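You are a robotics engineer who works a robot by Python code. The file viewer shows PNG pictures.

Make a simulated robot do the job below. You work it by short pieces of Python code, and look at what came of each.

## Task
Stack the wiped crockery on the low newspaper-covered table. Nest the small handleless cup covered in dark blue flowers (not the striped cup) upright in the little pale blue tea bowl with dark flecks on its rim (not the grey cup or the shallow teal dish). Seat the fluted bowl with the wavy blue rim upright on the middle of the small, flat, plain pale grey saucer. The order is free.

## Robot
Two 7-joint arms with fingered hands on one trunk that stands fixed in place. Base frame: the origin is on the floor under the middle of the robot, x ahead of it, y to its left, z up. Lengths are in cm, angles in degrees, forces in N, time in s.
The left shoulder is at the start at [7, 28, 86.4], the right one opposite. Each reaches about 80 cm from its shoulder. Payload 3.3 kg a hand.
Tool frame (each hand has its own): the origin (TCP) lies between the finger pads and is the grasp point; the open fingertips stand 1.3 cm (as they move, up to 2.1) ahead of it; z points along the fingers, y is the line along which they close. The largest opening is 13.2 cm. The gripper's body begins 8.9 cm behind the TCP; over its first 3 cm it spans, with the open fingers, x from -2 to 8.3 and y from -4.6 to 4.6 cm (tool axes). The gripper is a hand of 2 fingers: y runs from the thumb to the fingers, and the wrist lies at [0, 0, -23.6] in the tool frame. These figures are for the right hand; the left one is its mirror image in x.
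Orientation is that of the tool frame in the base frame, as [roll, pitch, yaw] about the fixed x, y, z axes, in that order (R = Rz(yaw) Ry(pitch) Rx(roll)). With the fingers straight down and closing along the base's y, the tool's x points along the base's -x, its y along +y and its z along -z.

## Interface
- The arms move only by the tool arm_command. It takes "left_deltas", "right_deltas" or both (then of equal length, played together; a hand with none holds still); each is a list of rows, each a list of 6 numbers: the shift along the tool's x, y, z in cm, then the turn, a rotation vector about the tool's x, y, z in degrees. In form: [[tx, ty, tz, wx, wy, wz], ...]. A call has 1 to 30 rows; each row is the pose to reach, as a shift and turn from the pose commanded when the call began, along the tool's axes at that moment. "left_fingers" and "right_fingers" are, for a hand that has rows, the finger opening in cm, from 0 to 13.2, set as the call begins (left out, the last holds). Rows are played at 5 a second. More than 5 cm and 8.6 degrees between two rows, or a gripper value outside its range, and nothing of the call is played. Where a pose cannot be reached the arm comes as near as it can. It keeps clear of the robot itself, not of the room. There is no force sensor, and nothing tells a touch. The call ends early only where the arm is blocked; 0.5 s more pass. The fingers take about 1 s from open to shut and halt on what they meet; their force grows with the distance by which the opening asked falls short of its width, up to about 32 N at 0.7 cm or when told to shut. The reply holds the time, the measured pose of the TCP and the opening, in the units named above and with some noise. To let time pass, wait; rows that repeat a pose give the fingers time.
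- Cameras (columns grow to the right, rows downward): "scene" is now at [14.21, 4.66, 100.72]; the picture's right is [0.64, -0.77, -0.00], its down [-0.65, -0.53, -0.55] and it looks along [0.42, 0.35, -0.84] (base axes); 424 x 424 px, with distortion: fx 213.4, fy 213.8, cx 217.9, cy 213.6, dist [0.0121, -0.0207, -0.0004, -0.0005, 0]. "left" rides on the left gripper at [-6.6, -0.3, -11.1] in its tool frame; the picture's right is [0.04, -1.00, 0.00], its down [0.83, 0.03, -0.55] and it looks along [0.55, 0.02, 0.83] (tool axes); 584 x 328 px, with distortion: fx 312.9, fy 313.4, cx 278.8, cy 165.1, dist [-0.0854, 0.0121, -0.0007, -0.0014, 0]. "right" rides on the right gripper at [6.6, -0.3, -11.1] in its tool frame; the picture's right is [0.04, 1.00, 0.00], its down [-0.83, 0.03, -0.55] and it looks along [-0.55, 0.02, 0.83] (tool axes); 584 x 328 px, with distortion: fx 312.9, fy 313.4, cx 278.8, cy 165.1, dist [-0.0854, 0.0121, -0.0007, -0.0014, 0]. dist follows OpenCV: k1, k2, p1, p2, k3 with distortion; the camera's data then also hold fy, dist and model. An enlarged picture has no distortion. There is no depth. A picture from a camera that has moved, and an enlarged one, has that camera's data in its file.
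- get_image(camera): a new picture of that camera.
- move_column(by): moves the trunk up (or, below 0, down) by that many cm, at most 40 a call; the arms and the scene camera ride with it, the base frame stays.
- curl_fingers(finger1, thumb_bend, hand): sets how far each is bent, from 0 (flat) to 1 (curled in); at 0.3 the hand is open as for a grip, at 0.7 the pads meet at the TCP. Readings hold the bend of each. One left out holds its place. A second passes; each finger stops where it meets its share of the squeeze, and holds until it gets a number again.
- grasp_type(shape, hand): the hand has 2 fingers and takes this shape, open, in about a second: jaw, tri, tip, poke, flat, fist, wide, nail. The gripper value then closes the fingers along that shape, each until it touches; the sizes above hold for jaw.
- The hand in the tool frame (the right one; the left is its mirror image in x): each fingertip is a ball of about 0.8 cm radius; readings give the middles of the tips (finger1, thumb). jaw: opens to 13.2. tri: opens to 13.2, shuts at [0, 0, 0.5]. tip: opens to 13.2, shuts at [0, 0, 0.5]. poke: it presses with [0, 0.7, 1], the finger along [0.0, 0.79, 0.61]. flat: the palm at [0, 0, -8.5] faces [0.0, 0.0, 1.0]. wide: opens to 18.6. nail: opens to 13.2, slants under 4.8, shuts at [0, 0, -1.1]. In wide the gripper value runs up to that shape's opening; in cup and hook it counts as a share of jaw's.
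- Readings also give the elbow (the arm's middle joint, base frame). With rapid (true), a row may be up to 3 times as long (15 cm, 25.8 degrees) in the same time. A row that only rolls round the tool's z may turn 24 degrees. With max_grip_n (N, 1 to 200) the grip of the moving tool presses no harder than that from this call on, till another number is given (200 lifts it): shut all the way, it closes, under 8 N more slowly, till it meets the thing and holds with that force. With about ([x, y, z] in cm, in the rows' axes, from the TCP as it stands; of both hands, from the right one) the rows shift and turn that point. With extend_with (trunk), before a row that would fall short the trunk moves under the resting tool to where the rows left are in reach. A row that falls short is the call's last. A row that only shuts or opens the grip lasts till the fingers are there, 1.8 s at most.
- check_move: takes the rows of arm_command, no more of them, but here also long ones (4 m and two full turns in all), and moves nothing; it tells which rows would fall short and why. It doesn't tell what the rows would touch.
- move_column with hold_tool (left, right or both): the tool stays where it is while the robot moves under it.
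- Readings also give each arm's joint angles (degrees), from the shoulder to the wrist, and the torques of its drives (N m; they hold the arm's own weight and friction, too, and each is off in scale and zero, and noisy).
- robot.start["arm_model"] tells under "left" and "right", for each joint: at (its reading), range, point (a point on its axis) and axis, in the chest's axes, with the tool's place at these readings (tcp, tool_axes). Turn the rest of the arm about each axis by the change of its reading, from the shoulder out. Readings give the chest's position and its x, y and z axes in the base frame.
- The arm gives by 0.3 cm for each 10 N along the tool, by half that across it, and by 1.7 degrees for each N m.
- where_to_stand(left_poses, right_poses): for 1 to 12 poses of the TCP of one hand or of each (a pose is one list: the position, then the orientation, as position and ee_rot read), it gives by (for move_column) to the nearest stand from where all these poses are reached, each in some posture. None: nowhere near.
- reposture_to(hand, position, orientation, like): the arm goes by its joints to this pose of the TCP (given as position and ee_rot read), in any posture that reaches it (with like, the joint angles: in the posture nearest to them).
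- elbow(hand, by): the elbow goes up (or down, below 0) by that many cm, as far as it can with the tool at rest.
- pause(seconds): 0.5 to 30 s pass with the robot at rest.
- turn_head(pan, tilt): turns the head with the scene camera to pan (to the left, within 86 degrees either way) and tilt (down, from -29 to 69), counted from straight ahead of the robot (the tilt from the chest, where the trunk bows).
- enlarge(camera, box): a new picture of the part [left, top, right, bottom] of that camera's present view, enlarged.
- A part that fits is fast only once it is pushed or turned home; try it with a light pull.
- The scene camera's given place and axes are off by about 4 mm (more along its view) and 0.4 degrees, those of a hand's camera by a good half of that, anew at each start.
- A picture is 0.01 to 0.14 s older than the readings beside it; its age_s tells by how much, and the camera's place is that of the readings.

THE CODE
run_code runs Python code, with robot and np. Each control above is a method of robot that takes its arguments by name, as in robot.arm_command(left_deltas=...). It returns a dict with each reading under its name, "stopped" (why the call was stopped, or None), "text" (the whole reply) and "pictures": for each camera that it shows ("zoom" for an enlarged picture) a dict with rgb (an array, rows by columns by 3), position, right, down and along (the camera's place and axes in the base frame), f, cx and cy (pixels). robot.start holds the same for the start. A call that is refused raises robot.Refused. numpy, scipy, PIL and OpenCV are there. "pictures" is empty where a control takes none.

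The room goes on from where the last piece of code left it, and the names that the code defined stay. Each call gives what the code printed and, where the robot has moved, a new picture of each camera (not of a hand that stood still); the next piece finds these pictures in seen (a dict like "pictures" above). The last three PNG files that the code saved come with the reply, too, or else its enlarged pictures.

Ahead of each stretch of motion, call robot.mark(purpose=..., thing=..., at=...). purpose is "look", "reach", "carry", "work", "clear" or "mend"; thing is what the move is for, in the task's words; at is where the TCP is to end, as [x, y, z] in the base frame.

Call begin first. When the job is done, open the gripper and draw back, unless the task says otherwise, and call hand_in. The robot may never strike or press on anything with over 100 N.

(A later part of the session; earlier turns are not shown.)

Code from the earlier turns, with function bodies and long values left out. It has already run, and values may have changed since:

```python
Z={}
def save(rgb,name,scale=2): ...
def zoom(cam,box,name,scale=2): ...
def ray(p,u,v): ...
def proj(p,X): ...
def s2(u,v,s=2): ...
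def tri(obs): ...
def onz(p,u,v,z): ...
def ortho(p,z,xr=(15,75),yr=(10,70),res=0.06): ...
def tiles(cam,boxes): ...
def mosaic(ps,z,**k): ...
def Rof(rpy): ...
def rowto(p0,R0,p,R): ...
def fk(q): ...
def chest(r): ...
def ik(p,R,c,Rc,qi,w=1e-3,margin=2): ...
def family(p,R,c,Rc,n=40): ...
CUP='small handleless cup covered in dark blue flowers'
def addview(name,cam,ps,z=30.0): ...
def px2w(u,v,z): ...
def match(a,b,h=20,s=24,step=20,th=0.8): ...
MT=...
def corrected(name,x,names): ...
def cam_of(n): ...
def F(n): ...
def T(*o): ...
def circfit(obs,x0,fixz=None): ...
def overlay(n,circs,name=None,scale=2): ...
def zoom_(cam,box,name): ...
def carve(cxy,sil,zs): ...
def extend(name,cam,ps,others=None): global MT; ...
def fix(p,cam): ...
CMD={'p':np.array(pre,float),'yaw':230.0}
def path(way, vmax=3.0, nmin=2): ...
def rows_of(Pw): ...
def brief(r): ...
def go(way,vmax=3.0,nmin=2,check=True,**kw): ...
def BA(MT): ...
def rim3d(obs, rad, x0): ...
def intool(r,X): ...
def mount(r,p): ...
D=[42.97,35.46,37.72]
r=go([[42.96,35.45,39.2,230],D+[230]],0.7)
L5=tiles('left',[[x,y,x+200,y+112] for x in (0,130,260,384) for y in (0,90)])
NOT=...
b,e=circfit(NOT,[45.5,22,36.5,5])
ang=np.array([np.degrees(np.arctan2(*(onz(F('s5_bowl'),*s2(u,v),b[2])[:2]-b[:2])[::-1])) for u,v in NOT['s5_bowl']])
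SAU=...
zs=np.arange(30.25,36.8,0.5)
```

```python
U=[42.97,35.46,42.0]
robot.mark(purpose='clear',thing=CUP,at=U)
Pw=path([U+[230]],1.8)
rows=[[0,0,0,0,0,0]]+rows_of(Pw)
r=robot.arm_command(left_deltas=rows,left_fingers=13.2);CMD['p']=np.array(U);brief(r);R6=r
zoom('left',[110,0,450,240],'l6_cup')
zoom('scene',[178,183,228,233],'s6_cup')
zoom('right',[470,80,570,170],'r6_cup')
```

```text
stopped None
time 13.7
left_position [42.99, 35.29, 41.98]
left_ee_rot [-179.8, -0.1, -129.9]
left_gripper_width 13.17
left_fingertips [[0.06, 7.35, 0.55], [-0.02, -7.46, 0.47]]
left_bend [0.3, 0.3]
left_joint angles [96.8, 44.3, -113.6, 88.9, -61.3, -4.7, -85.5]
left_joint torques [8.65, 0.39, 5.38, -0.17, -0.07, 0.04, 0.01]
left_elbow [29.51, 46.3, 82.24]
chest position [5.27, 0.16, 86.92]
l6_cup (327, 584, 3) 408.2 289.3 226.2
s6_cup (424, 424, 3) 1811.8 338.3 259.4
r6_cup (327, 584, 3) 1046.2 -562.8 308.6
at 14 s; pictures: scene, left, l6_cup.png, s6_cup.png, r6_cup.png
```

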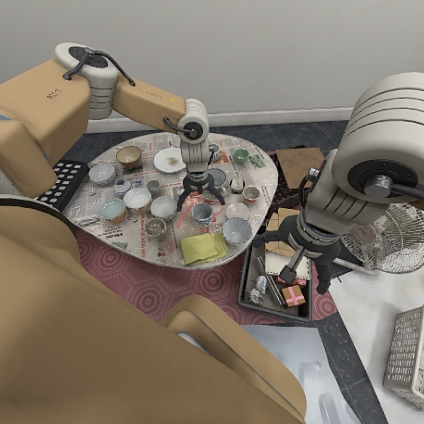

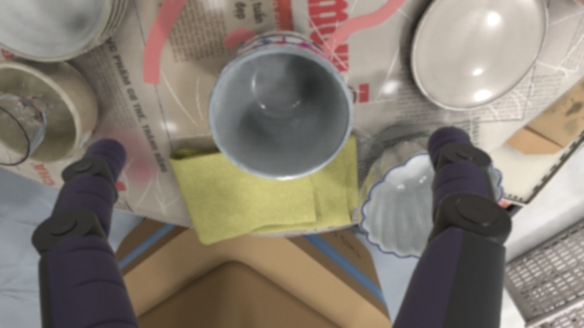

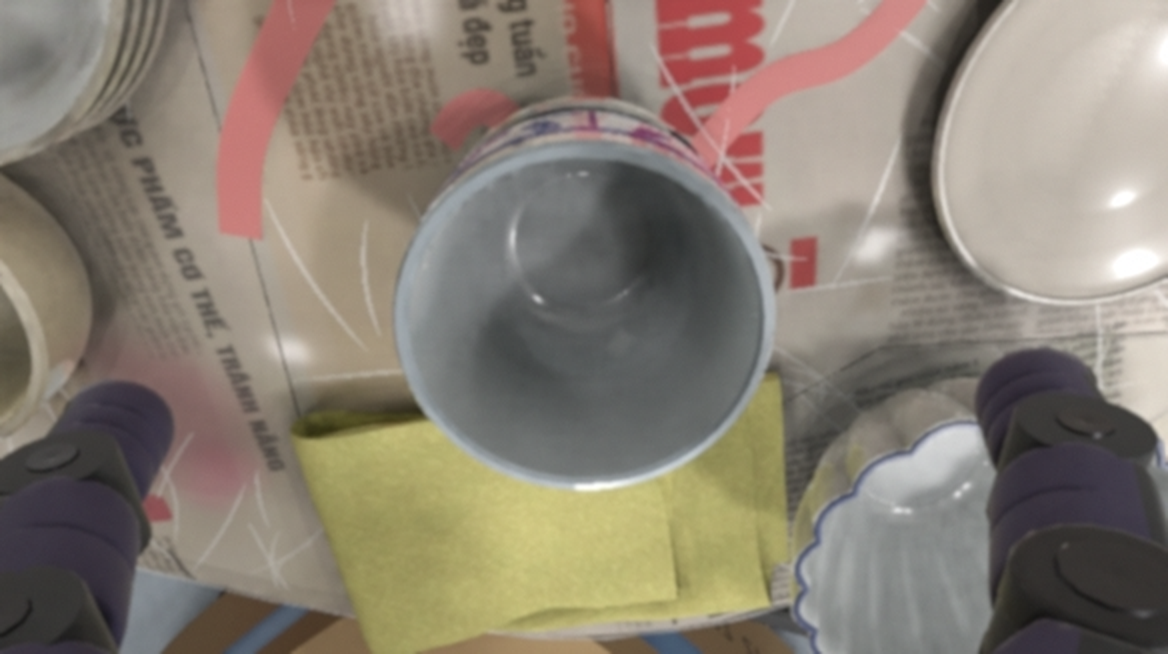

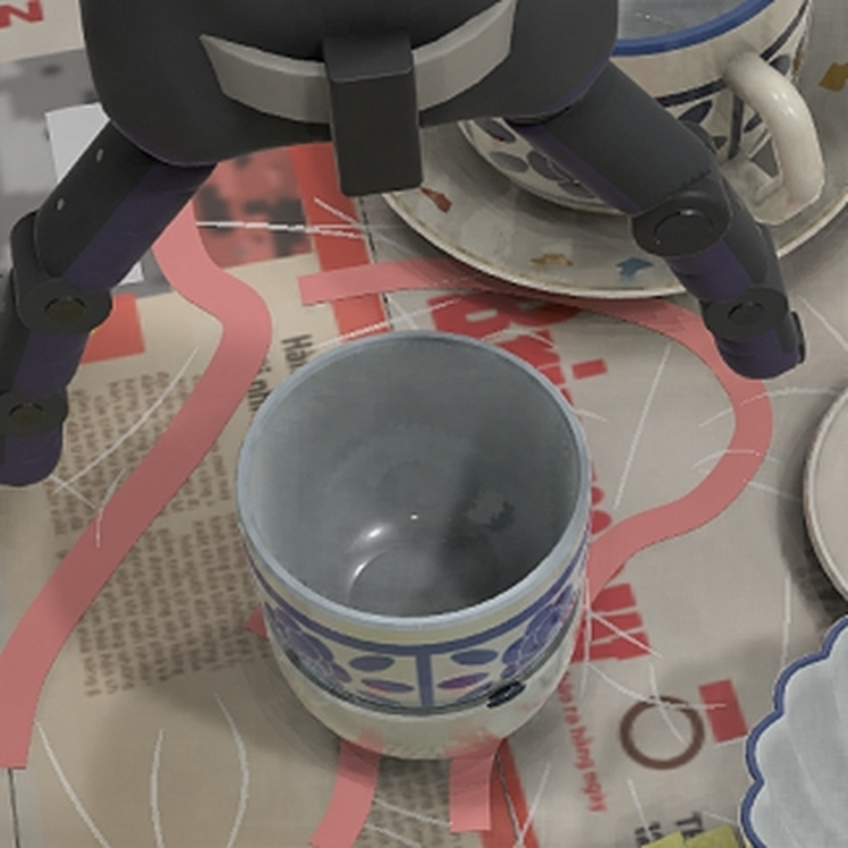

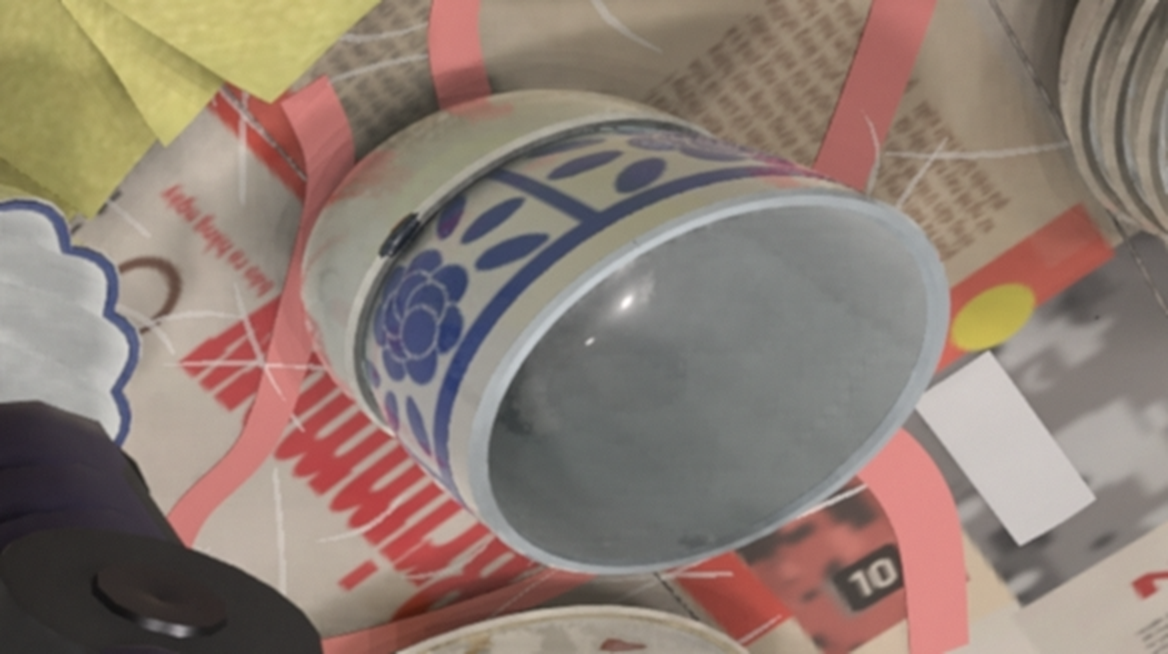

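```python
a=rim3d({'l6_cup':[(394,320),(777,312),(585,491),(588,140)],'s6_cup':[(237,485),(591,470),(420,332),(410,629)],'r6_cup':[(950,305),(620,573),(467,465),(820,192)]},3.66,[43,35,38.5]);print('cup',a)
zoom_('left',[384,0,584,120],'l6_sau')
L6=tiles('left',[[x,y,x+200,y+112] for x in (0,130,260,384) for y in (0,90)])
BOWL='fluted bowl with the wavy blue rim'
robot.mark(purpose='reach',thing=BOWL,at=[45.88,22.0,46.0])
r=go([[43.6,32.5,44.0,227],[45.88,22.0,46.0,215]],2.8)
if r is not None and r['stopped'] is None:
    R7=r
    L7=tiles('left',[[x,y,x+200,y+112] for x in (0,130,260,384) for y in (0,90)])
    zoom_('left',[150,0,420,200],'l7_bowl')
    robot.mark(purpose='reach',thing=BOWL,at=[45.88,22.0,40.0])
    r=robot.move_column(by=-6);print(r['text']);R8=r
    save(Z['l7_bowl']['rgb'],'l7_bowl.png');save(Z['l6_sau']['rgb'],'l6_sau.png')
```

```text
cup (array([43.17, 35.25, 38.54]), array([ 0.3, -1.4]), np.float64(0.1))
stopped None
time 15.6
left_position [45.94, 22.15, 46.05]
left_ee_rot [179.9, 0.1, -145.0]
left_gripper_width 13.17
left_fingertips [[0.06, 7.35, 0.55], [-0.02, -7.46, 0.47]]
left_bend [0.3, 0.3]
left_joint angles [101.5, 22.9, -111.2, 84.9, -67.8, -0.5, -82.5]
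left_joint torques [9.9, 0.61, 5.94, 0.12, 0.08, -0.09, 0.1]
left_elbow [34.89, 36.78, 84.3]
chest position [5.23, 0.04, 87.1]
time: 16.9
left_position: [45.87, 21.94, 40.16]
left_ee_rot: [-179.9, 0.0, -144.8]
left_gripper_width: 13.17
left_shape: jaw
left_bend: [0.3, 0.3]
left_fingertips: [[0.06, 7.35, 0.55], [-0.02, -7.46, 0.47]]
left_joint angles: [97.7, 26.1, -96.2, 87.5, -78.8, -9.0, -83.8]
left_joint torques: [9.24, -0.06, 5.81, 0.59, 0.12, 0.04, 0.02]
left_elbow: [35.23, 38.52, 74.84]
right_position: [34.0, 3.21, 52.63]
right_ee_rot: [-179.9, -2.4, -180.0]
right_gripper_width: 13.19
right_shape: jaw
right_bend: [0.3, 0.3]
right_fingertips: [[0.0, 7.34, 0.43], [-0.01, -7.43, 0.54]]
right_joint angles: [117.7, -16.2, -93.5, 86.9, -83.7, 11.7, 103.4]
right_joint torques: [11.33, 1.46, 4.54, -1.52, 0.09, -0.02, -0.02]
right_elbow: [35.09, -17.11, 84.5]
trunk travel left (down, up): [-9.0, 67.1]
chest position: [6.76, 0.17, 80.89]
chest axes: [[0.9497, -0.0004, -0.3132], [0.0, 1.0, -0.0013], [0.3132, 0.0012, 0.9497]]
head pan, tilt: [39.5, 56.7]
at 17 s; pictures: scene, right, left, l7_bowl.png, l6_sau.png
```

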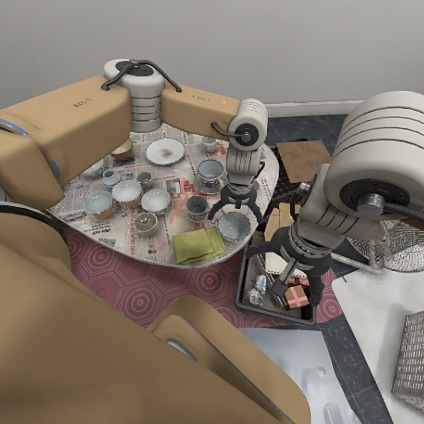

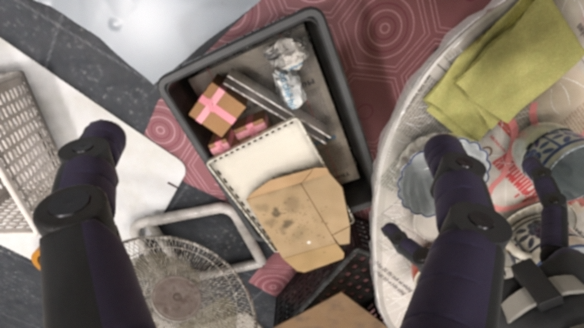

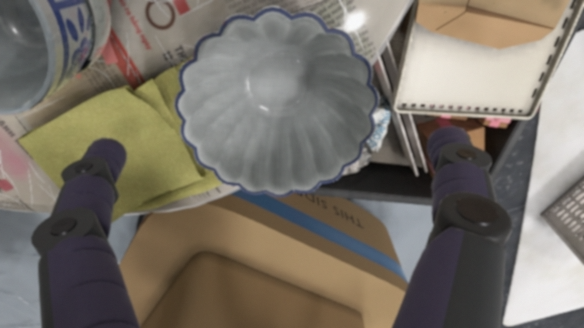

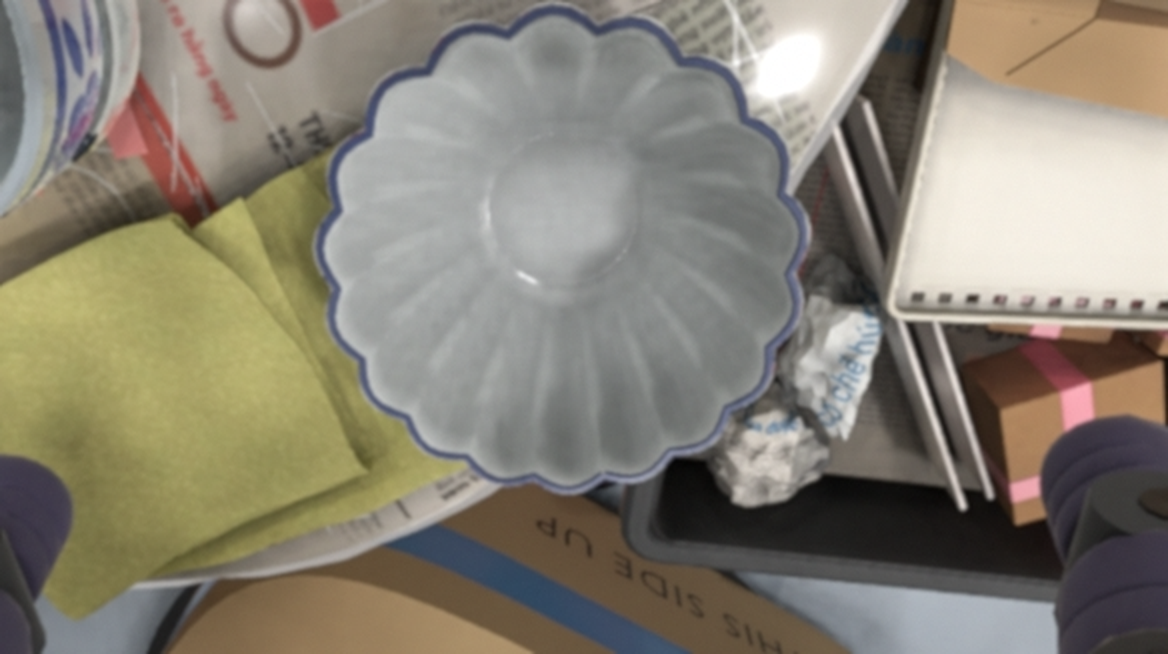

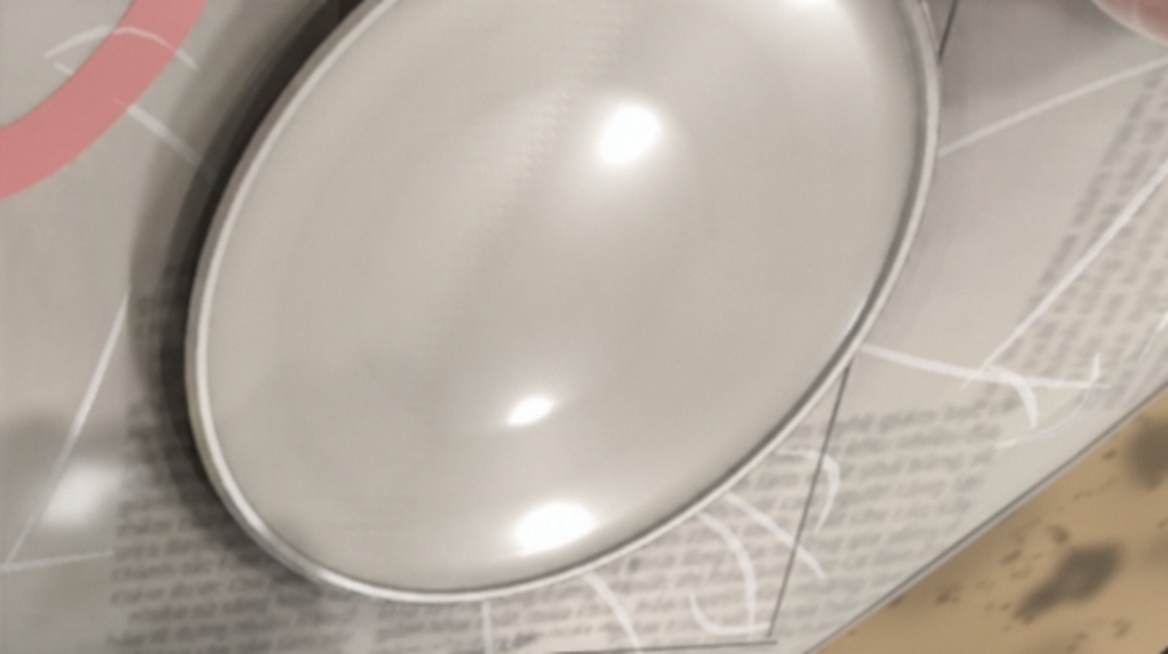

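```python
CMD['p']=np.array([45.88,22.0,40.0])
L8=tiles('left',[[x,y,x+200,y+112] for x in (0,130,260,384) for y in (0,90)])
S8=tiles('scene',[[x,y,x+71,y+71] for x in (140,200) for y in (140,200)])
extend('L6','left',L6,others=['S0','S4','L5'])
extend('L7','left',L7,others=['S0','S4','R4','L6'])
extend('L8','left',L8,others=['S0','S4','L7'])
extend('S8','scene',S8,others=['S0','L6','L7'])
XB,NB=BA(MT);print(np.round(XB[19:].reshape(-1,6),2)[-5:])
NOT['l7_bowl']=[(512,32),(598,29),(682,60),(745,120),(785,196),(793,272),(772,348),(727,410),(668,455),(603,478),(531,479),(469,460),(410,420),(362,360),(334,288),(338,209),(370,133),(430,70)]
b,e=circfit(NOT,[45.5,22,36.5,5]);print('notch circle',b,e)
print(circfit({'l7_bowl':NOT['l7_bowl']},[45.5,22,36.5,5],fixz=b[2]))
SAU['l6_sau']=[(186,360),(440,604),(941,100),(860,352),(700,512),(360,0),(240,155),(265,550)]
print('saucer',circfit(SAU,[55,28,31.3,4.8]))
for k in SAU: print(k,circfit({k:SAU[k]},[55,28,31.3,4.8],fixz=31.3))
allp=[[45.88,22,35.1,215],[45.88,22,38,215],[50,25,38.5,215],[54.9,27.8,38,215],[54.9,27.8,35.4,215],[54.9,27.8,42,215],[50,28,50,215]]
print(robot.check_move(left_deltas=rows_of(np.array(allp)))['text'])
zoom('left',[130,0,430,210],'l8_bowl')
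zoom('scene',[195,180,265,250],'s8_bowl')
```

```text
S0 L6 32 [-0.09 -0.21  0.3 ]
S4 L6 48 [ 0.05 -0.03  0.  ]
L5 L6 46 [-0.01 -0.    0.  ]
S0 L7 19 [-0.74 -0.31  0.3 ]
S4 L7 43 [-0.02 -0.18  0.  ]
R4 L7 17 [-0.29  0.26  0.  ]
L6 L7 11 [-0.07 -0.13  0.  ]
S0 L8 4 [-0.13 -0.17  0.3 ]
S4 L8 13 [-0.84 -0.1   0.  ]
L7 L8 37 [-0.06 -0.    0.  ]
S0 S8 75 [-0.11 -0.22  0.3 ]
L6 S8 31 [ 0.   -0.01  0.  ]
L7 S8 34 [0.06 0.13 0.  ]
table z 30.14 +- 0.06 median res 0.01 tips [ 1.1  0.4  1.2 -0.2]
scene [-0.32  0.03 -0.29  0.09  0.41 -0.28]
left [ 0.43 -0.09 -0.16  0.28 -0.16 -0.23]
right [ 0.11  0.03 -0.03  0.01  0.12 -0.1 ]
[[-0.04  0.07 -0.01 -0.06 -0.04  0.02]
 [-0.04  0.06  0.04 -0.05 -0.03 -0.02]
 [ 0.01 -0.02 -0.02  0.01 -0.03  0.04]
 [-0.02 -0.03  0.    0.03 -0.01 -0.02]
 [ 0.01  0.   -0.01  0.   -0.    0.01]]
notch circle [45.85 21.97 36.32  4.87] 0.09
(array([45.83, 21.97, 36.53,  4.88]), np.float64(0.06))
saucer (array([54.92, 27.77, 31.35,  4.84]), np.float64(0.23))
s5_bowl (array([54.97, 27.77, 31.3 ,  4.85]), np.float64(0.03))
r5_bowl (array([54.69, 27.97, 31.3 ,  5.09]), np.float64(0.0))
l5_sau (array([54.89, 27.68, 31.3 ,  4.81]), np.float64(0.14))
l6_sau (array([54.97, 27.8 , 31.84,  4.88]), np.float64(0.04))
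every row is in reach
left fingertips at the last pose, as now bent (base frame): [[45.8, 34.1, 49.5], [54.3, 21.9, 49.5]]
l8_bowl (327, 584, 3) 469.0 289.2 258.3
s8_bowl (424, 424, 3) 1292.5 138.8 203.5
at 17 s; pictures: scene, l8_bowl.png, s8_bowl.png
```

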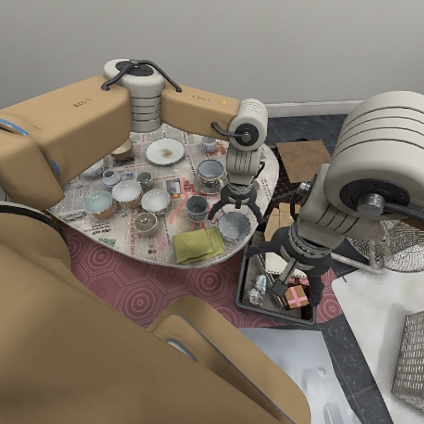

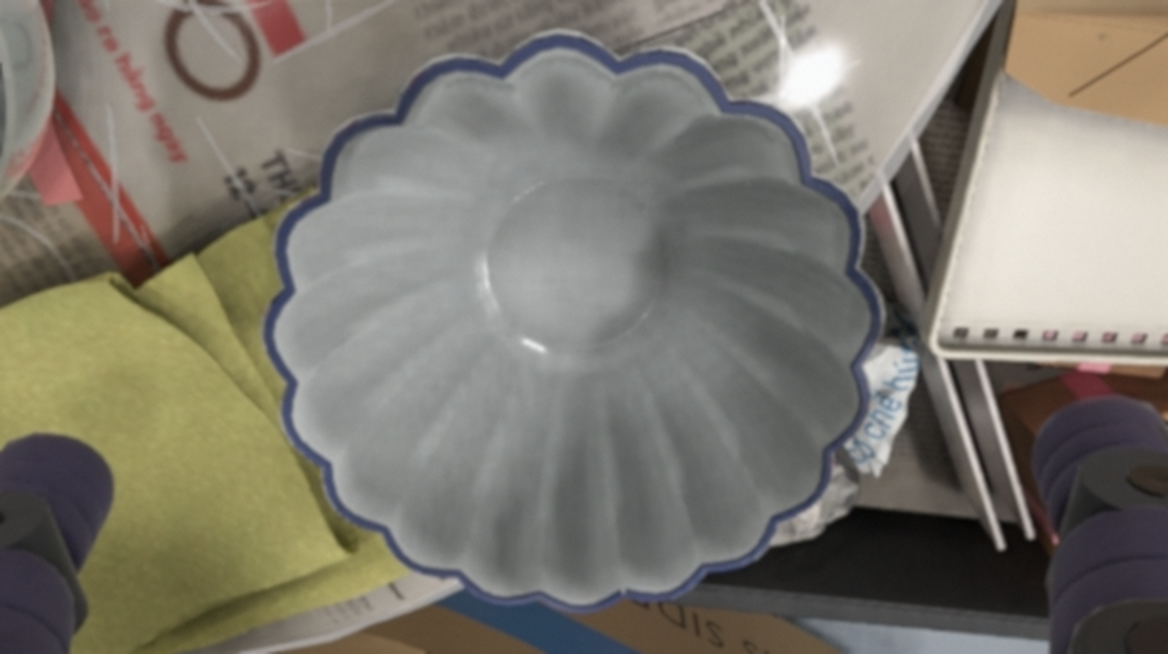

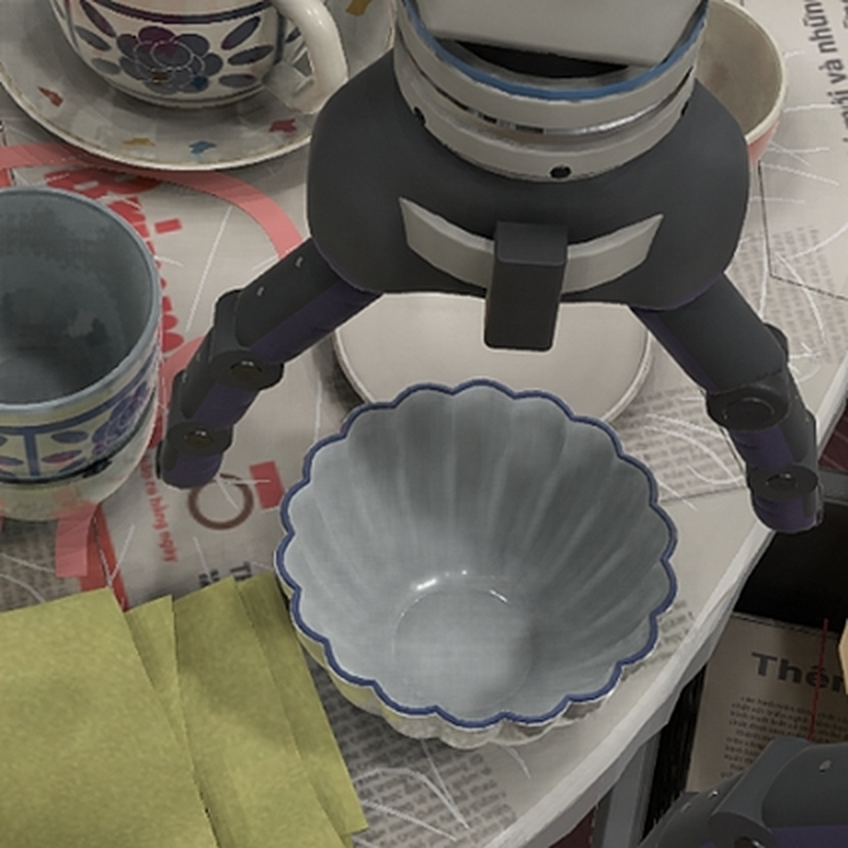

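```python
GB=[45.85,21.97,35.2]
robot.mark(purpose='reach',thing=BOWL,at=GB)
r=go([GB+[215]],1.6)
R9=r
zoom_('left',[100,10,460,270],'l9_bowl')
if r is not None and r['stopped'] is None and np.linalg.norm(np.array(r['left_position'])-GB)<0.35:
    r=robot.arm_command(left_deltas=[[0]*6],left_fingers=0,max_grip_n=8);brief(r);R10=r
    zoom('left',[100,10,460,270],'l10_bowl')
    zoom('scene',[200,190,265,255],'s10_bowl')
```

```text
stopped None
time 18.2
left_position [45.84, 22.07, 35.21]
left_ee_rot [179.8, -0.1, -145.0]
left_gripper_width 13.17
left_fingertips [[0.06, 7.35, 0.55], [-0.02, -7.46, 0.47]]
left_bend [0.3, 0.3]
left_joint angles [93.3, 23.7, -101.8, 80.4, -70.4, -10.3, -88.6]
left_joint torques [10.1, 0.97, 5.67, 0.94, 0.08, -0.09, 0.09]
left_elbow [35.22, 37.27, 72.94]
chest position [6.69, 0.06, 81.14]
stopped None
time 20.5
left_position [45.86, 22.08, 35.2]
left_ee_rot [179.9, -0.1, -144.8]
left_gripper_width 8.97
left_fingertips [[0.0, 5.21, 0.49], [-0.01, -5.49, 0.47]]
left_bend [0.44, 0.42]
left_joint angles [93.3, 23.8, -101.8, 80.4, -70.4, -10.3, -88.5]
left_joint torques [9.89, 0.01, 5.73, 0.71, -0.07, -0.03, 0.06]
left_elbow [35.22, 37.27, 72.94]
chest position [6.69, 0.07, 81.13]
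l10_bowl (327, 584, 3) 376.2 289.5 195.8
s10_bowl (424, 424, 3) 1391.7 116.9 154.0
at 21 s; pictures: scene, left, l10_bowl.png, s10_bowl.png
```

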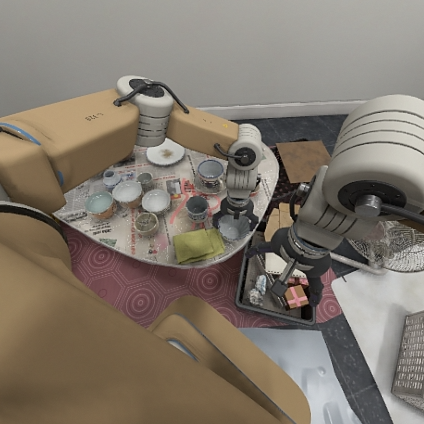

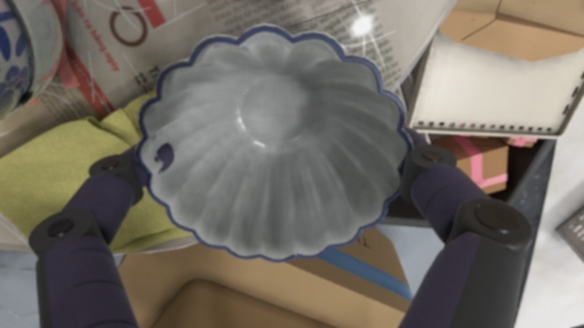

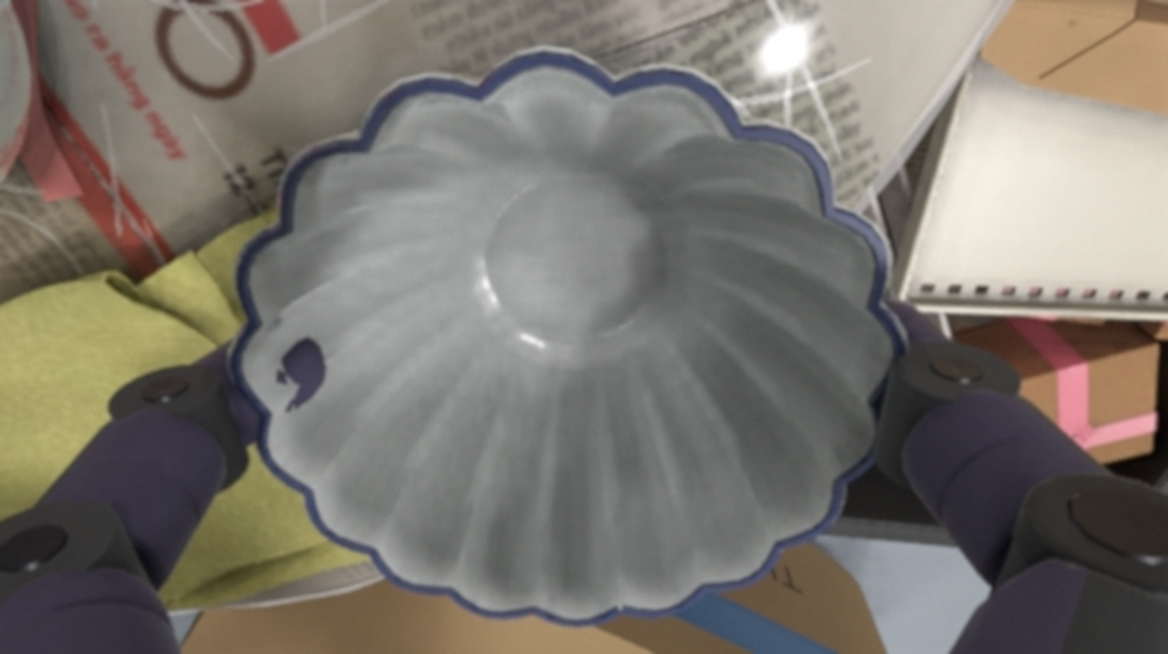

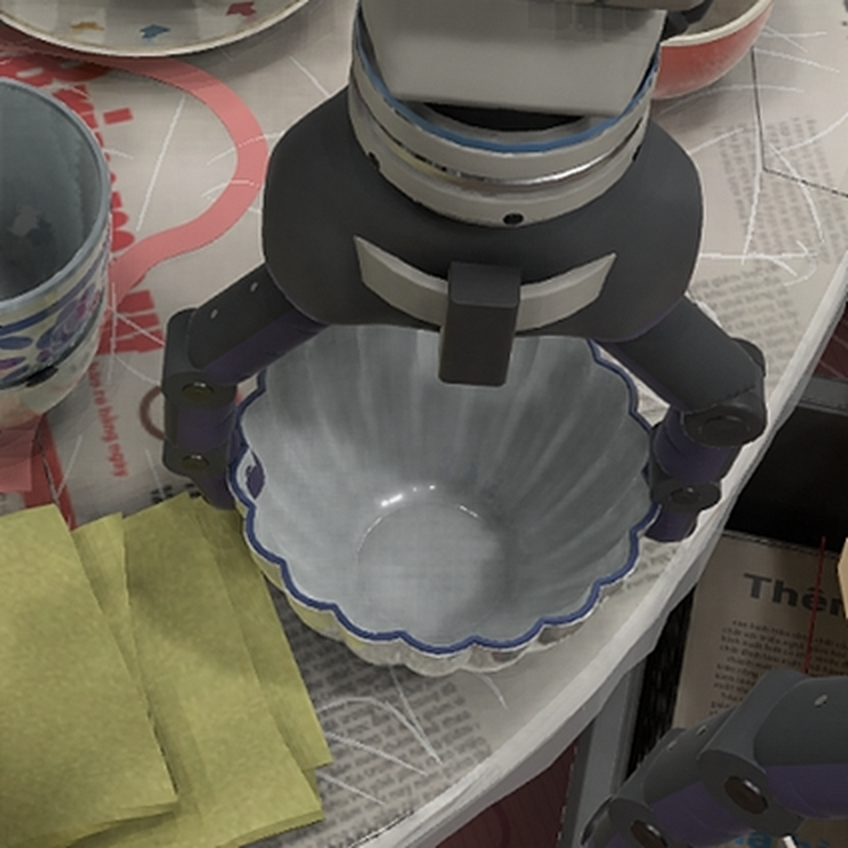

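```python
N10={'l10_bowl':[(479,95),(615,90),(738,133),(829,212),(874,305),(842,483),(778,551),(702,594),(620,610),(537,613),(452,592),(375,552),(310,493),(267,415),(255,323),(287,230),(365,148)],
's10_bowl':[(402,634),(473,643),(540,625),(597,586),(634,533),(335,605),(284,562),(252,508),(634,412),(246,392)]}
a=rim3d(N10,4.87,[45.85,22,36.3]);print(a,intool(R10,a[0]))
a=rim3d({'l10_bowl':N10['l10_bowl']},4.87,[45.85,22,36.3]);print(a,intool(R10,a[0]))
save(Z['l9_bowl']['rgb'],'l9.png')
```

```text
(array([45.74, 22.04, 36.46]), array([-1.2,  0.4]), np.float64(0.3)) [ 0.12  0.04 -1.26]
(array([45.66, 22.02, 36.33]), array([-0.8,  1.3]), np.float64(0.05)) [ 0.2   0.07 -1.13]
at 21 s; pictures: l9.png
```

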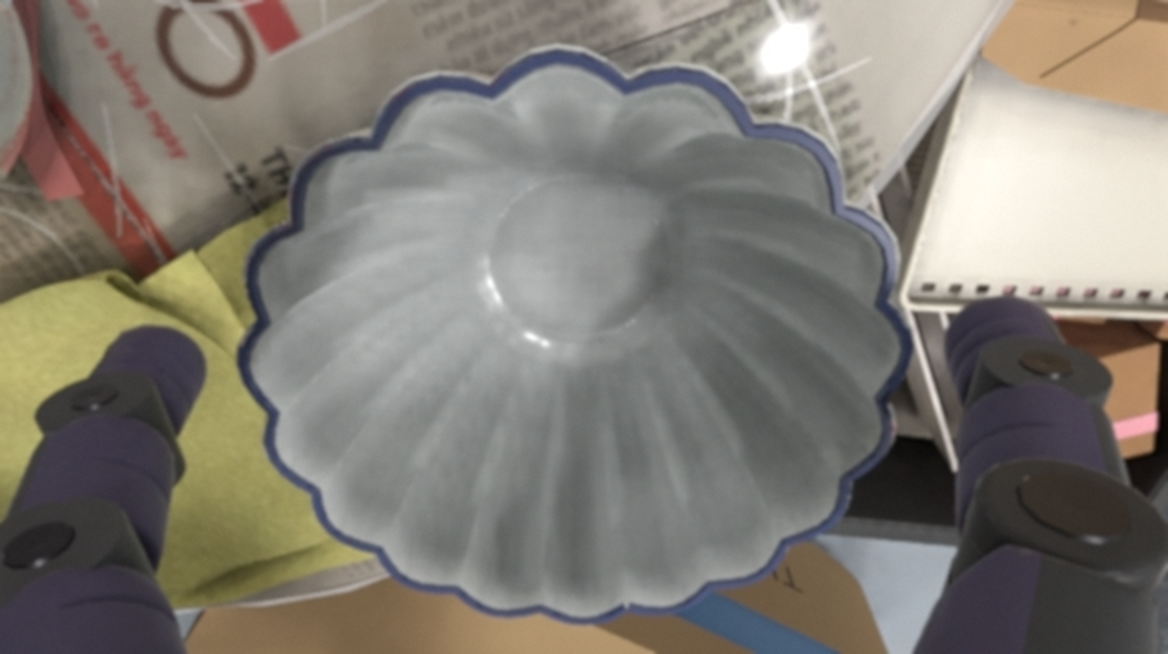

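```python
HS=[55.05,27.78,37.3]
robot.mark(purpose='carry',thing=BOWL,at=HS)
r=go([[46.0,22.0,37.0,215],[47.8,23.0,38.6,215],[51,25.1,38.9,215],[54.2,27.2,38.3,215],HS+[215]],1.6)
R11=r
zoom('left',[100,0,460,270],'l11_bowl')
zoom('scene',[203,170,263,230],'s11_bowl')
zoom('right',[370,150,490,290],'r11_bowl')
```

```text
stopped None
time 23.4
left_position [54.97, 27.72, 37.34]
left_ee_rot [179.9, -0.1, -144.8]
left_gripper_width 8.93
left_fingertips [[0.0, 5.21, 0.49], [-0.01, -5.49, 0.47]]
left_bend [0.44, 0.42]
left_joint angles [100.0, 15.4, -112.4, 45.7, -66.7, 10.9, -110.7]
left_joint torques [11.45, -0.1, 3.55, -1.16, 0.14, 0.06, -0.01]
left_elbow [36.59, 33.29, 74.91]
chest position [6.75, 0.07, 80.97]
l11_bowl (327, 584, 3) 361.6 289.5 200.9
s11_bowl (424, 424, 3) 1507.5 105.1 307.6
r11_bowl (327, 584, 3) 692.4 -57.7 34.5
at 23 s; pictures: scene, left, l11_bowl.png, s11_bowl.png, r11_bowl.png
```

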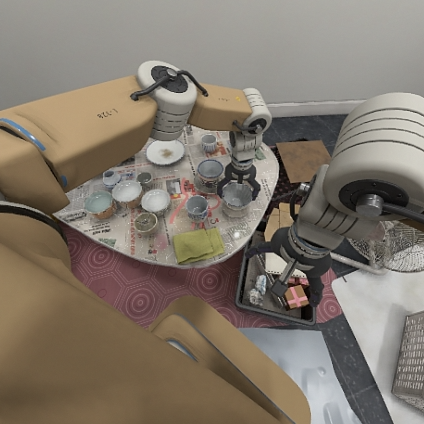

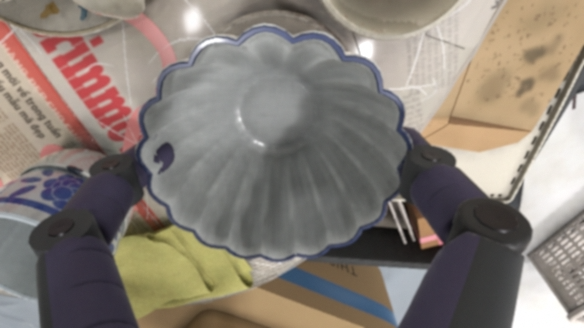

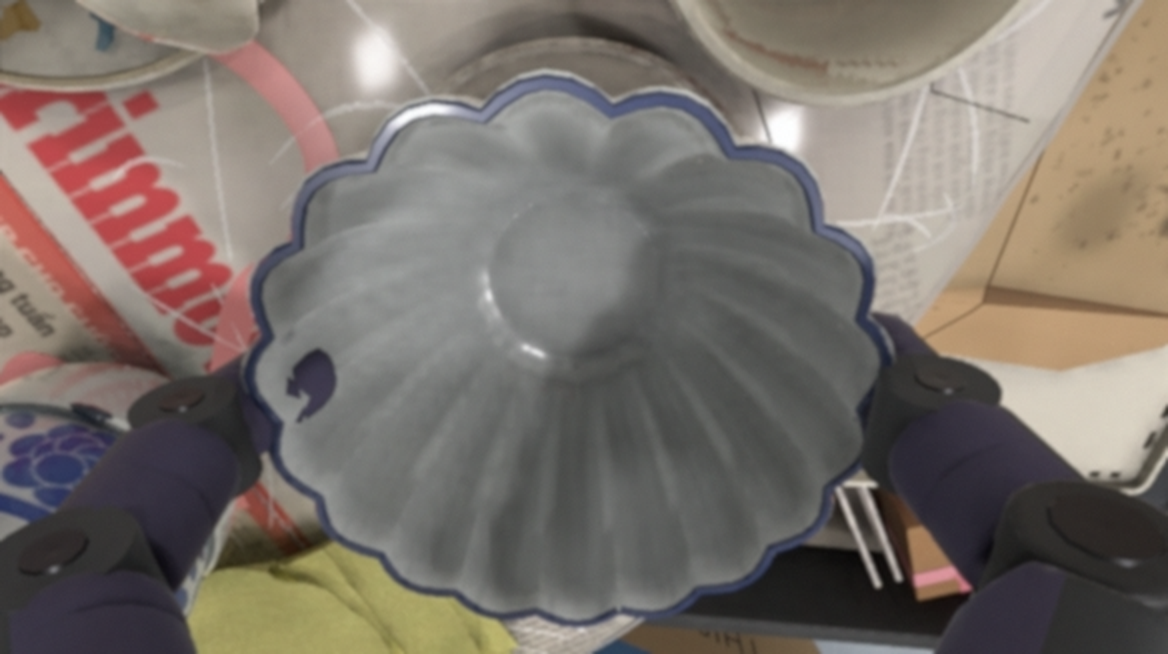

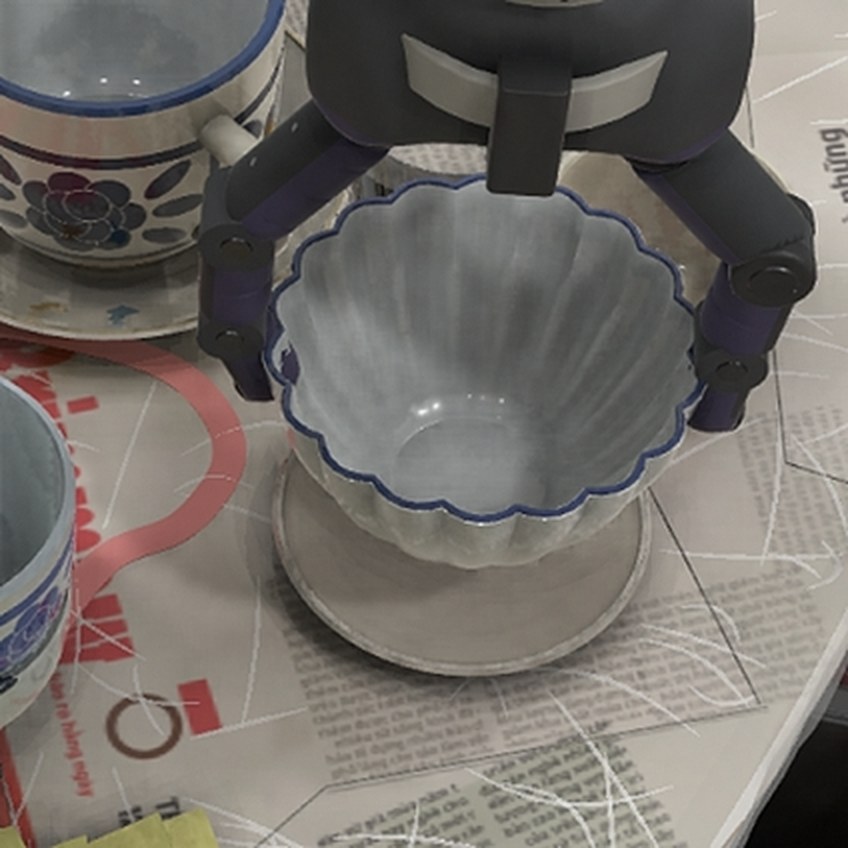

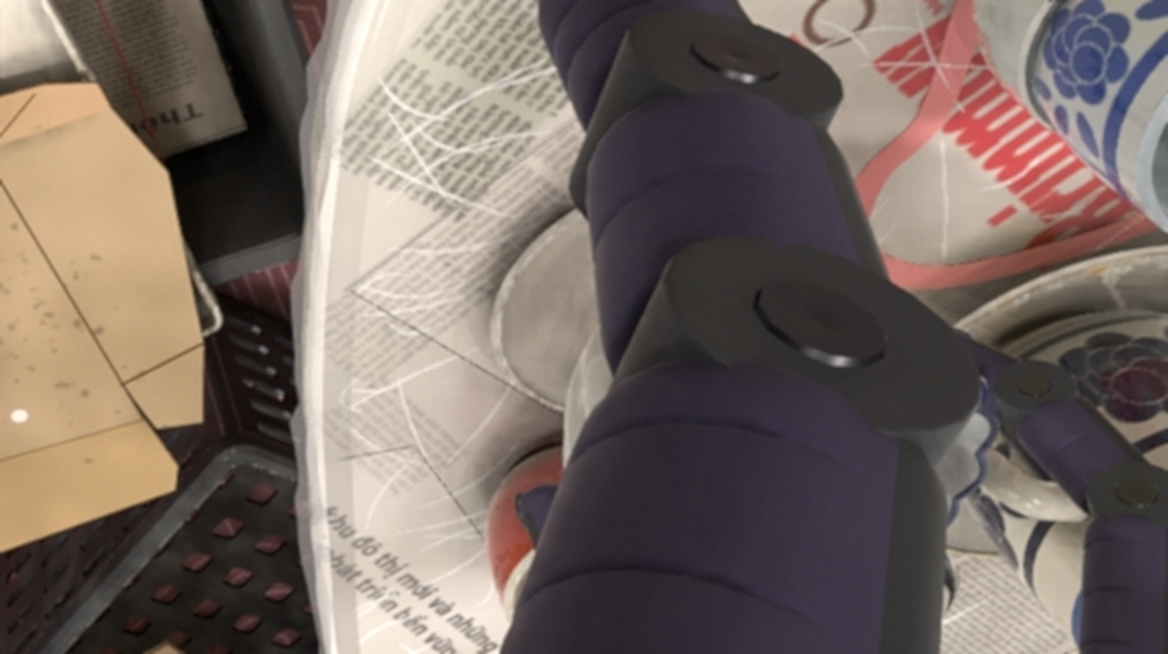

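```python
L11=tiles('left',[[x,y,x+200,y+112] for x in (0,130,260,384) for y in (0,90)])
S11=tiles('scene',[[x,y,x+71,y+71] for x in (140,210) for y in (140,200)])
extend('S11','scene',S11,others=['S0','S8','L6'])
extend('L11','left',L11,others=['S0','S4','L6','L4','S11'])
XB,NB=BA(MT);print(np.round(XB[19:].reshape(-1,6),2)[-2:])
SAU['l5_sau']=[(449,400),(680,618),(1000,505),(1168,320)]
SAU['s11_bowl']=[(272,515),(652,530),(460,672),(330,622),(590,636)]
SAU['l11_bowl']=[(570,37),(490,55),(660,60)]
sc,e=circfit(SAU,[55,28,31.3,4.8]);print('saucer',sc,e)
for k in SAU: print(k,circfit({k:SAU[k]},[55,28,31.3,4.8],fixz=sc[2]))
N11={'l11_bowl':[(484,117),(613,112),(731,154),(818,229),(863,318),(830,487),(771,552),(697,593),(618,611),(538,614),(458,594),(382,556),(320,499),(278,423),(268,335),(297,245),(372,166)],
's11_bowl':[(443,504),(518,510),(586,491),(643,456),(376,480),(321,437),(292,383),(682,405),(677,298),(643,248),(588,208),(333,233),(392,198),(455,187),(294,277)]}
a=rim3d(N11,4.87,[55,27.8,38.4]);print(a,intool(R11,a[0]))
for k in N11: print(k,rim3d({k:N11[k]},4.87,[55,27.8,38.4]))
print('floor',circfit({'l11_bowl':[(490,275),(575,190),(660,275),(575,362)],'s11_bowl':[(395,470),(465,415),(545,470)]},[55,27.8,33,2]))
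print('floor before',circfit({'s5_bowl':[(262,675),(440,675),(350,592)],'r5_bowl':[(565,160),(480,247),(412,205),(545,210)],'l8_bowl':[(488,262),(575,177),(665,262),(575,352)]},[45.5,22,31,2]))
```

```text
S0 S11 81 [-0.11 -0.24  0.3 ]
S8 S11 77 [ 0.   -0.02  0.  ]
L6 S11 47 [ 0.01 -0.03  0.  ]
S0 L11 13 [0.08 0.02 0.3 ]
S4 L11 5 [0.22 0.34 0.  ]
L6 L11 2 [0.3  0.16 0.  ]
L4 L11 2 [0.37 0.14 0.  ]
S11 L11 6 [0.18 0.4  0.  ]
table z 30.11 +- 0.06 median res 0.01 tips [ 1.   0.2  1.  -0. ]
scene [-0.26  0.04 -0.32  0.11  0.37 -0.35]
left [ 0.43 -0.09 -0.16  0.31 -0.11 -0.3 ]
right [ 0.08  0.06 -0.01 -0.    0.17 -0.16]
[[-0.01  0.01 -0.01  0.01 -0.   -0.01]
 [ 0.04  0.11 -0.01 -0.08  0.03  0.01]]
saucer [54.98 27.84 31.32  4.85] 0.08
s5_bowl (array([54.97, 27.79, 31.33,  4.85]), np.float64(0.03))
r5_bowl (array([54.69, 27.97, 31.3 ,  5.09]), np.float64(0.0))
l5_sau (array([54.97, 27.82, 31.3 ,  4.86]), np.float64(0.06))
l6_sau (array([54.99, 27.87, 31.32,  4.87]), np.float64(0.04))
s11_bowl (array([55.07, 27.88, 31.3 ,  4.88]), np.float64(0.02))
l11_bowl (array([55.34, 28.1 , 31.3 ,  4.42]), np.float64(0.0))
(array([54.99, 27.82, 38.45]), array([-0.6,  0.3]), np.float64(0.11)) [-0.07  0.07 -1.11]
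l11_bowl (array([54.96, 27.84, 38.42]), array([-0.7,  0.9]), np.float64(0.04))
s11_bowl (array([55.21, 27.94, 38.15]), array([-0.9, -0.2]), np.float64(0.07))
floor (array([55.01, 27.74, 32.94,  2.  ]), np.float64(0.14))
floor before (array([45.91, 21.98, 30.83,  1.93]), np.float64(0.09))
at 23 s; pictures: 267_zoom.png, 268_zoom.png, 269_zoom.png
```

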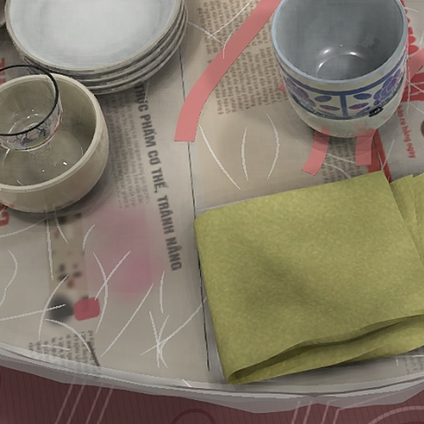

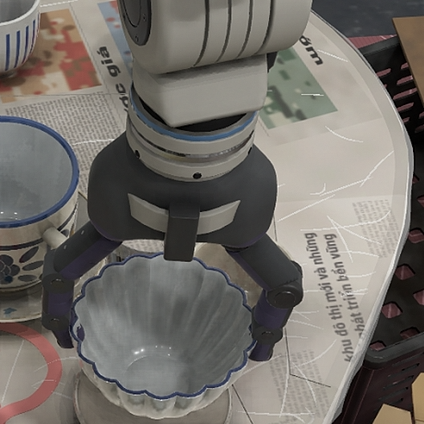

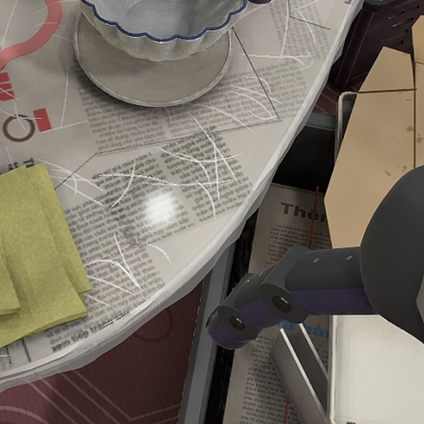

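```python
DS=[55.05,27.80,35.68]
robot.mark(purpose='carry',thing=BOWL,at=DS)
r=go([DS+[215]],0.5)
R12=r
zoom('left',[100,0,460,270],'l12_bowl')
zoom('scene',[203,170,263,230],'s12_bowl')
```

```text
stopped None
time 24.6
left_position [55.07, 27.94, 35.78]
left_ee_rot [179.9, 0.0, -144.9]
left_gripper_width 8.93
left_fingertips [[0.0, 5.21, 0.49], [-0.01, -5.49, 0.47]]
left_bend [0.44, 0.42]
left_joint angles [97.9, 13.8, -113.7, 41.8, -64.8, 12.0, -112.0]
left_joint torques [11.45, 0.41, 3.52, -0.86, 0.1, -0.1, 0.12]
left_elbow [36.8, 32.61, 73.77]
chest position [6.76, 0.07, 80.97]
l12_bowl (327, 584, 3) 361.6 289.5 200.9
s12_bowl (424, 424, 3) 1507.5 105.1 307.6
at 25 s; pictures: scene, left, l12_bowl.png, s12_bowl.png
```

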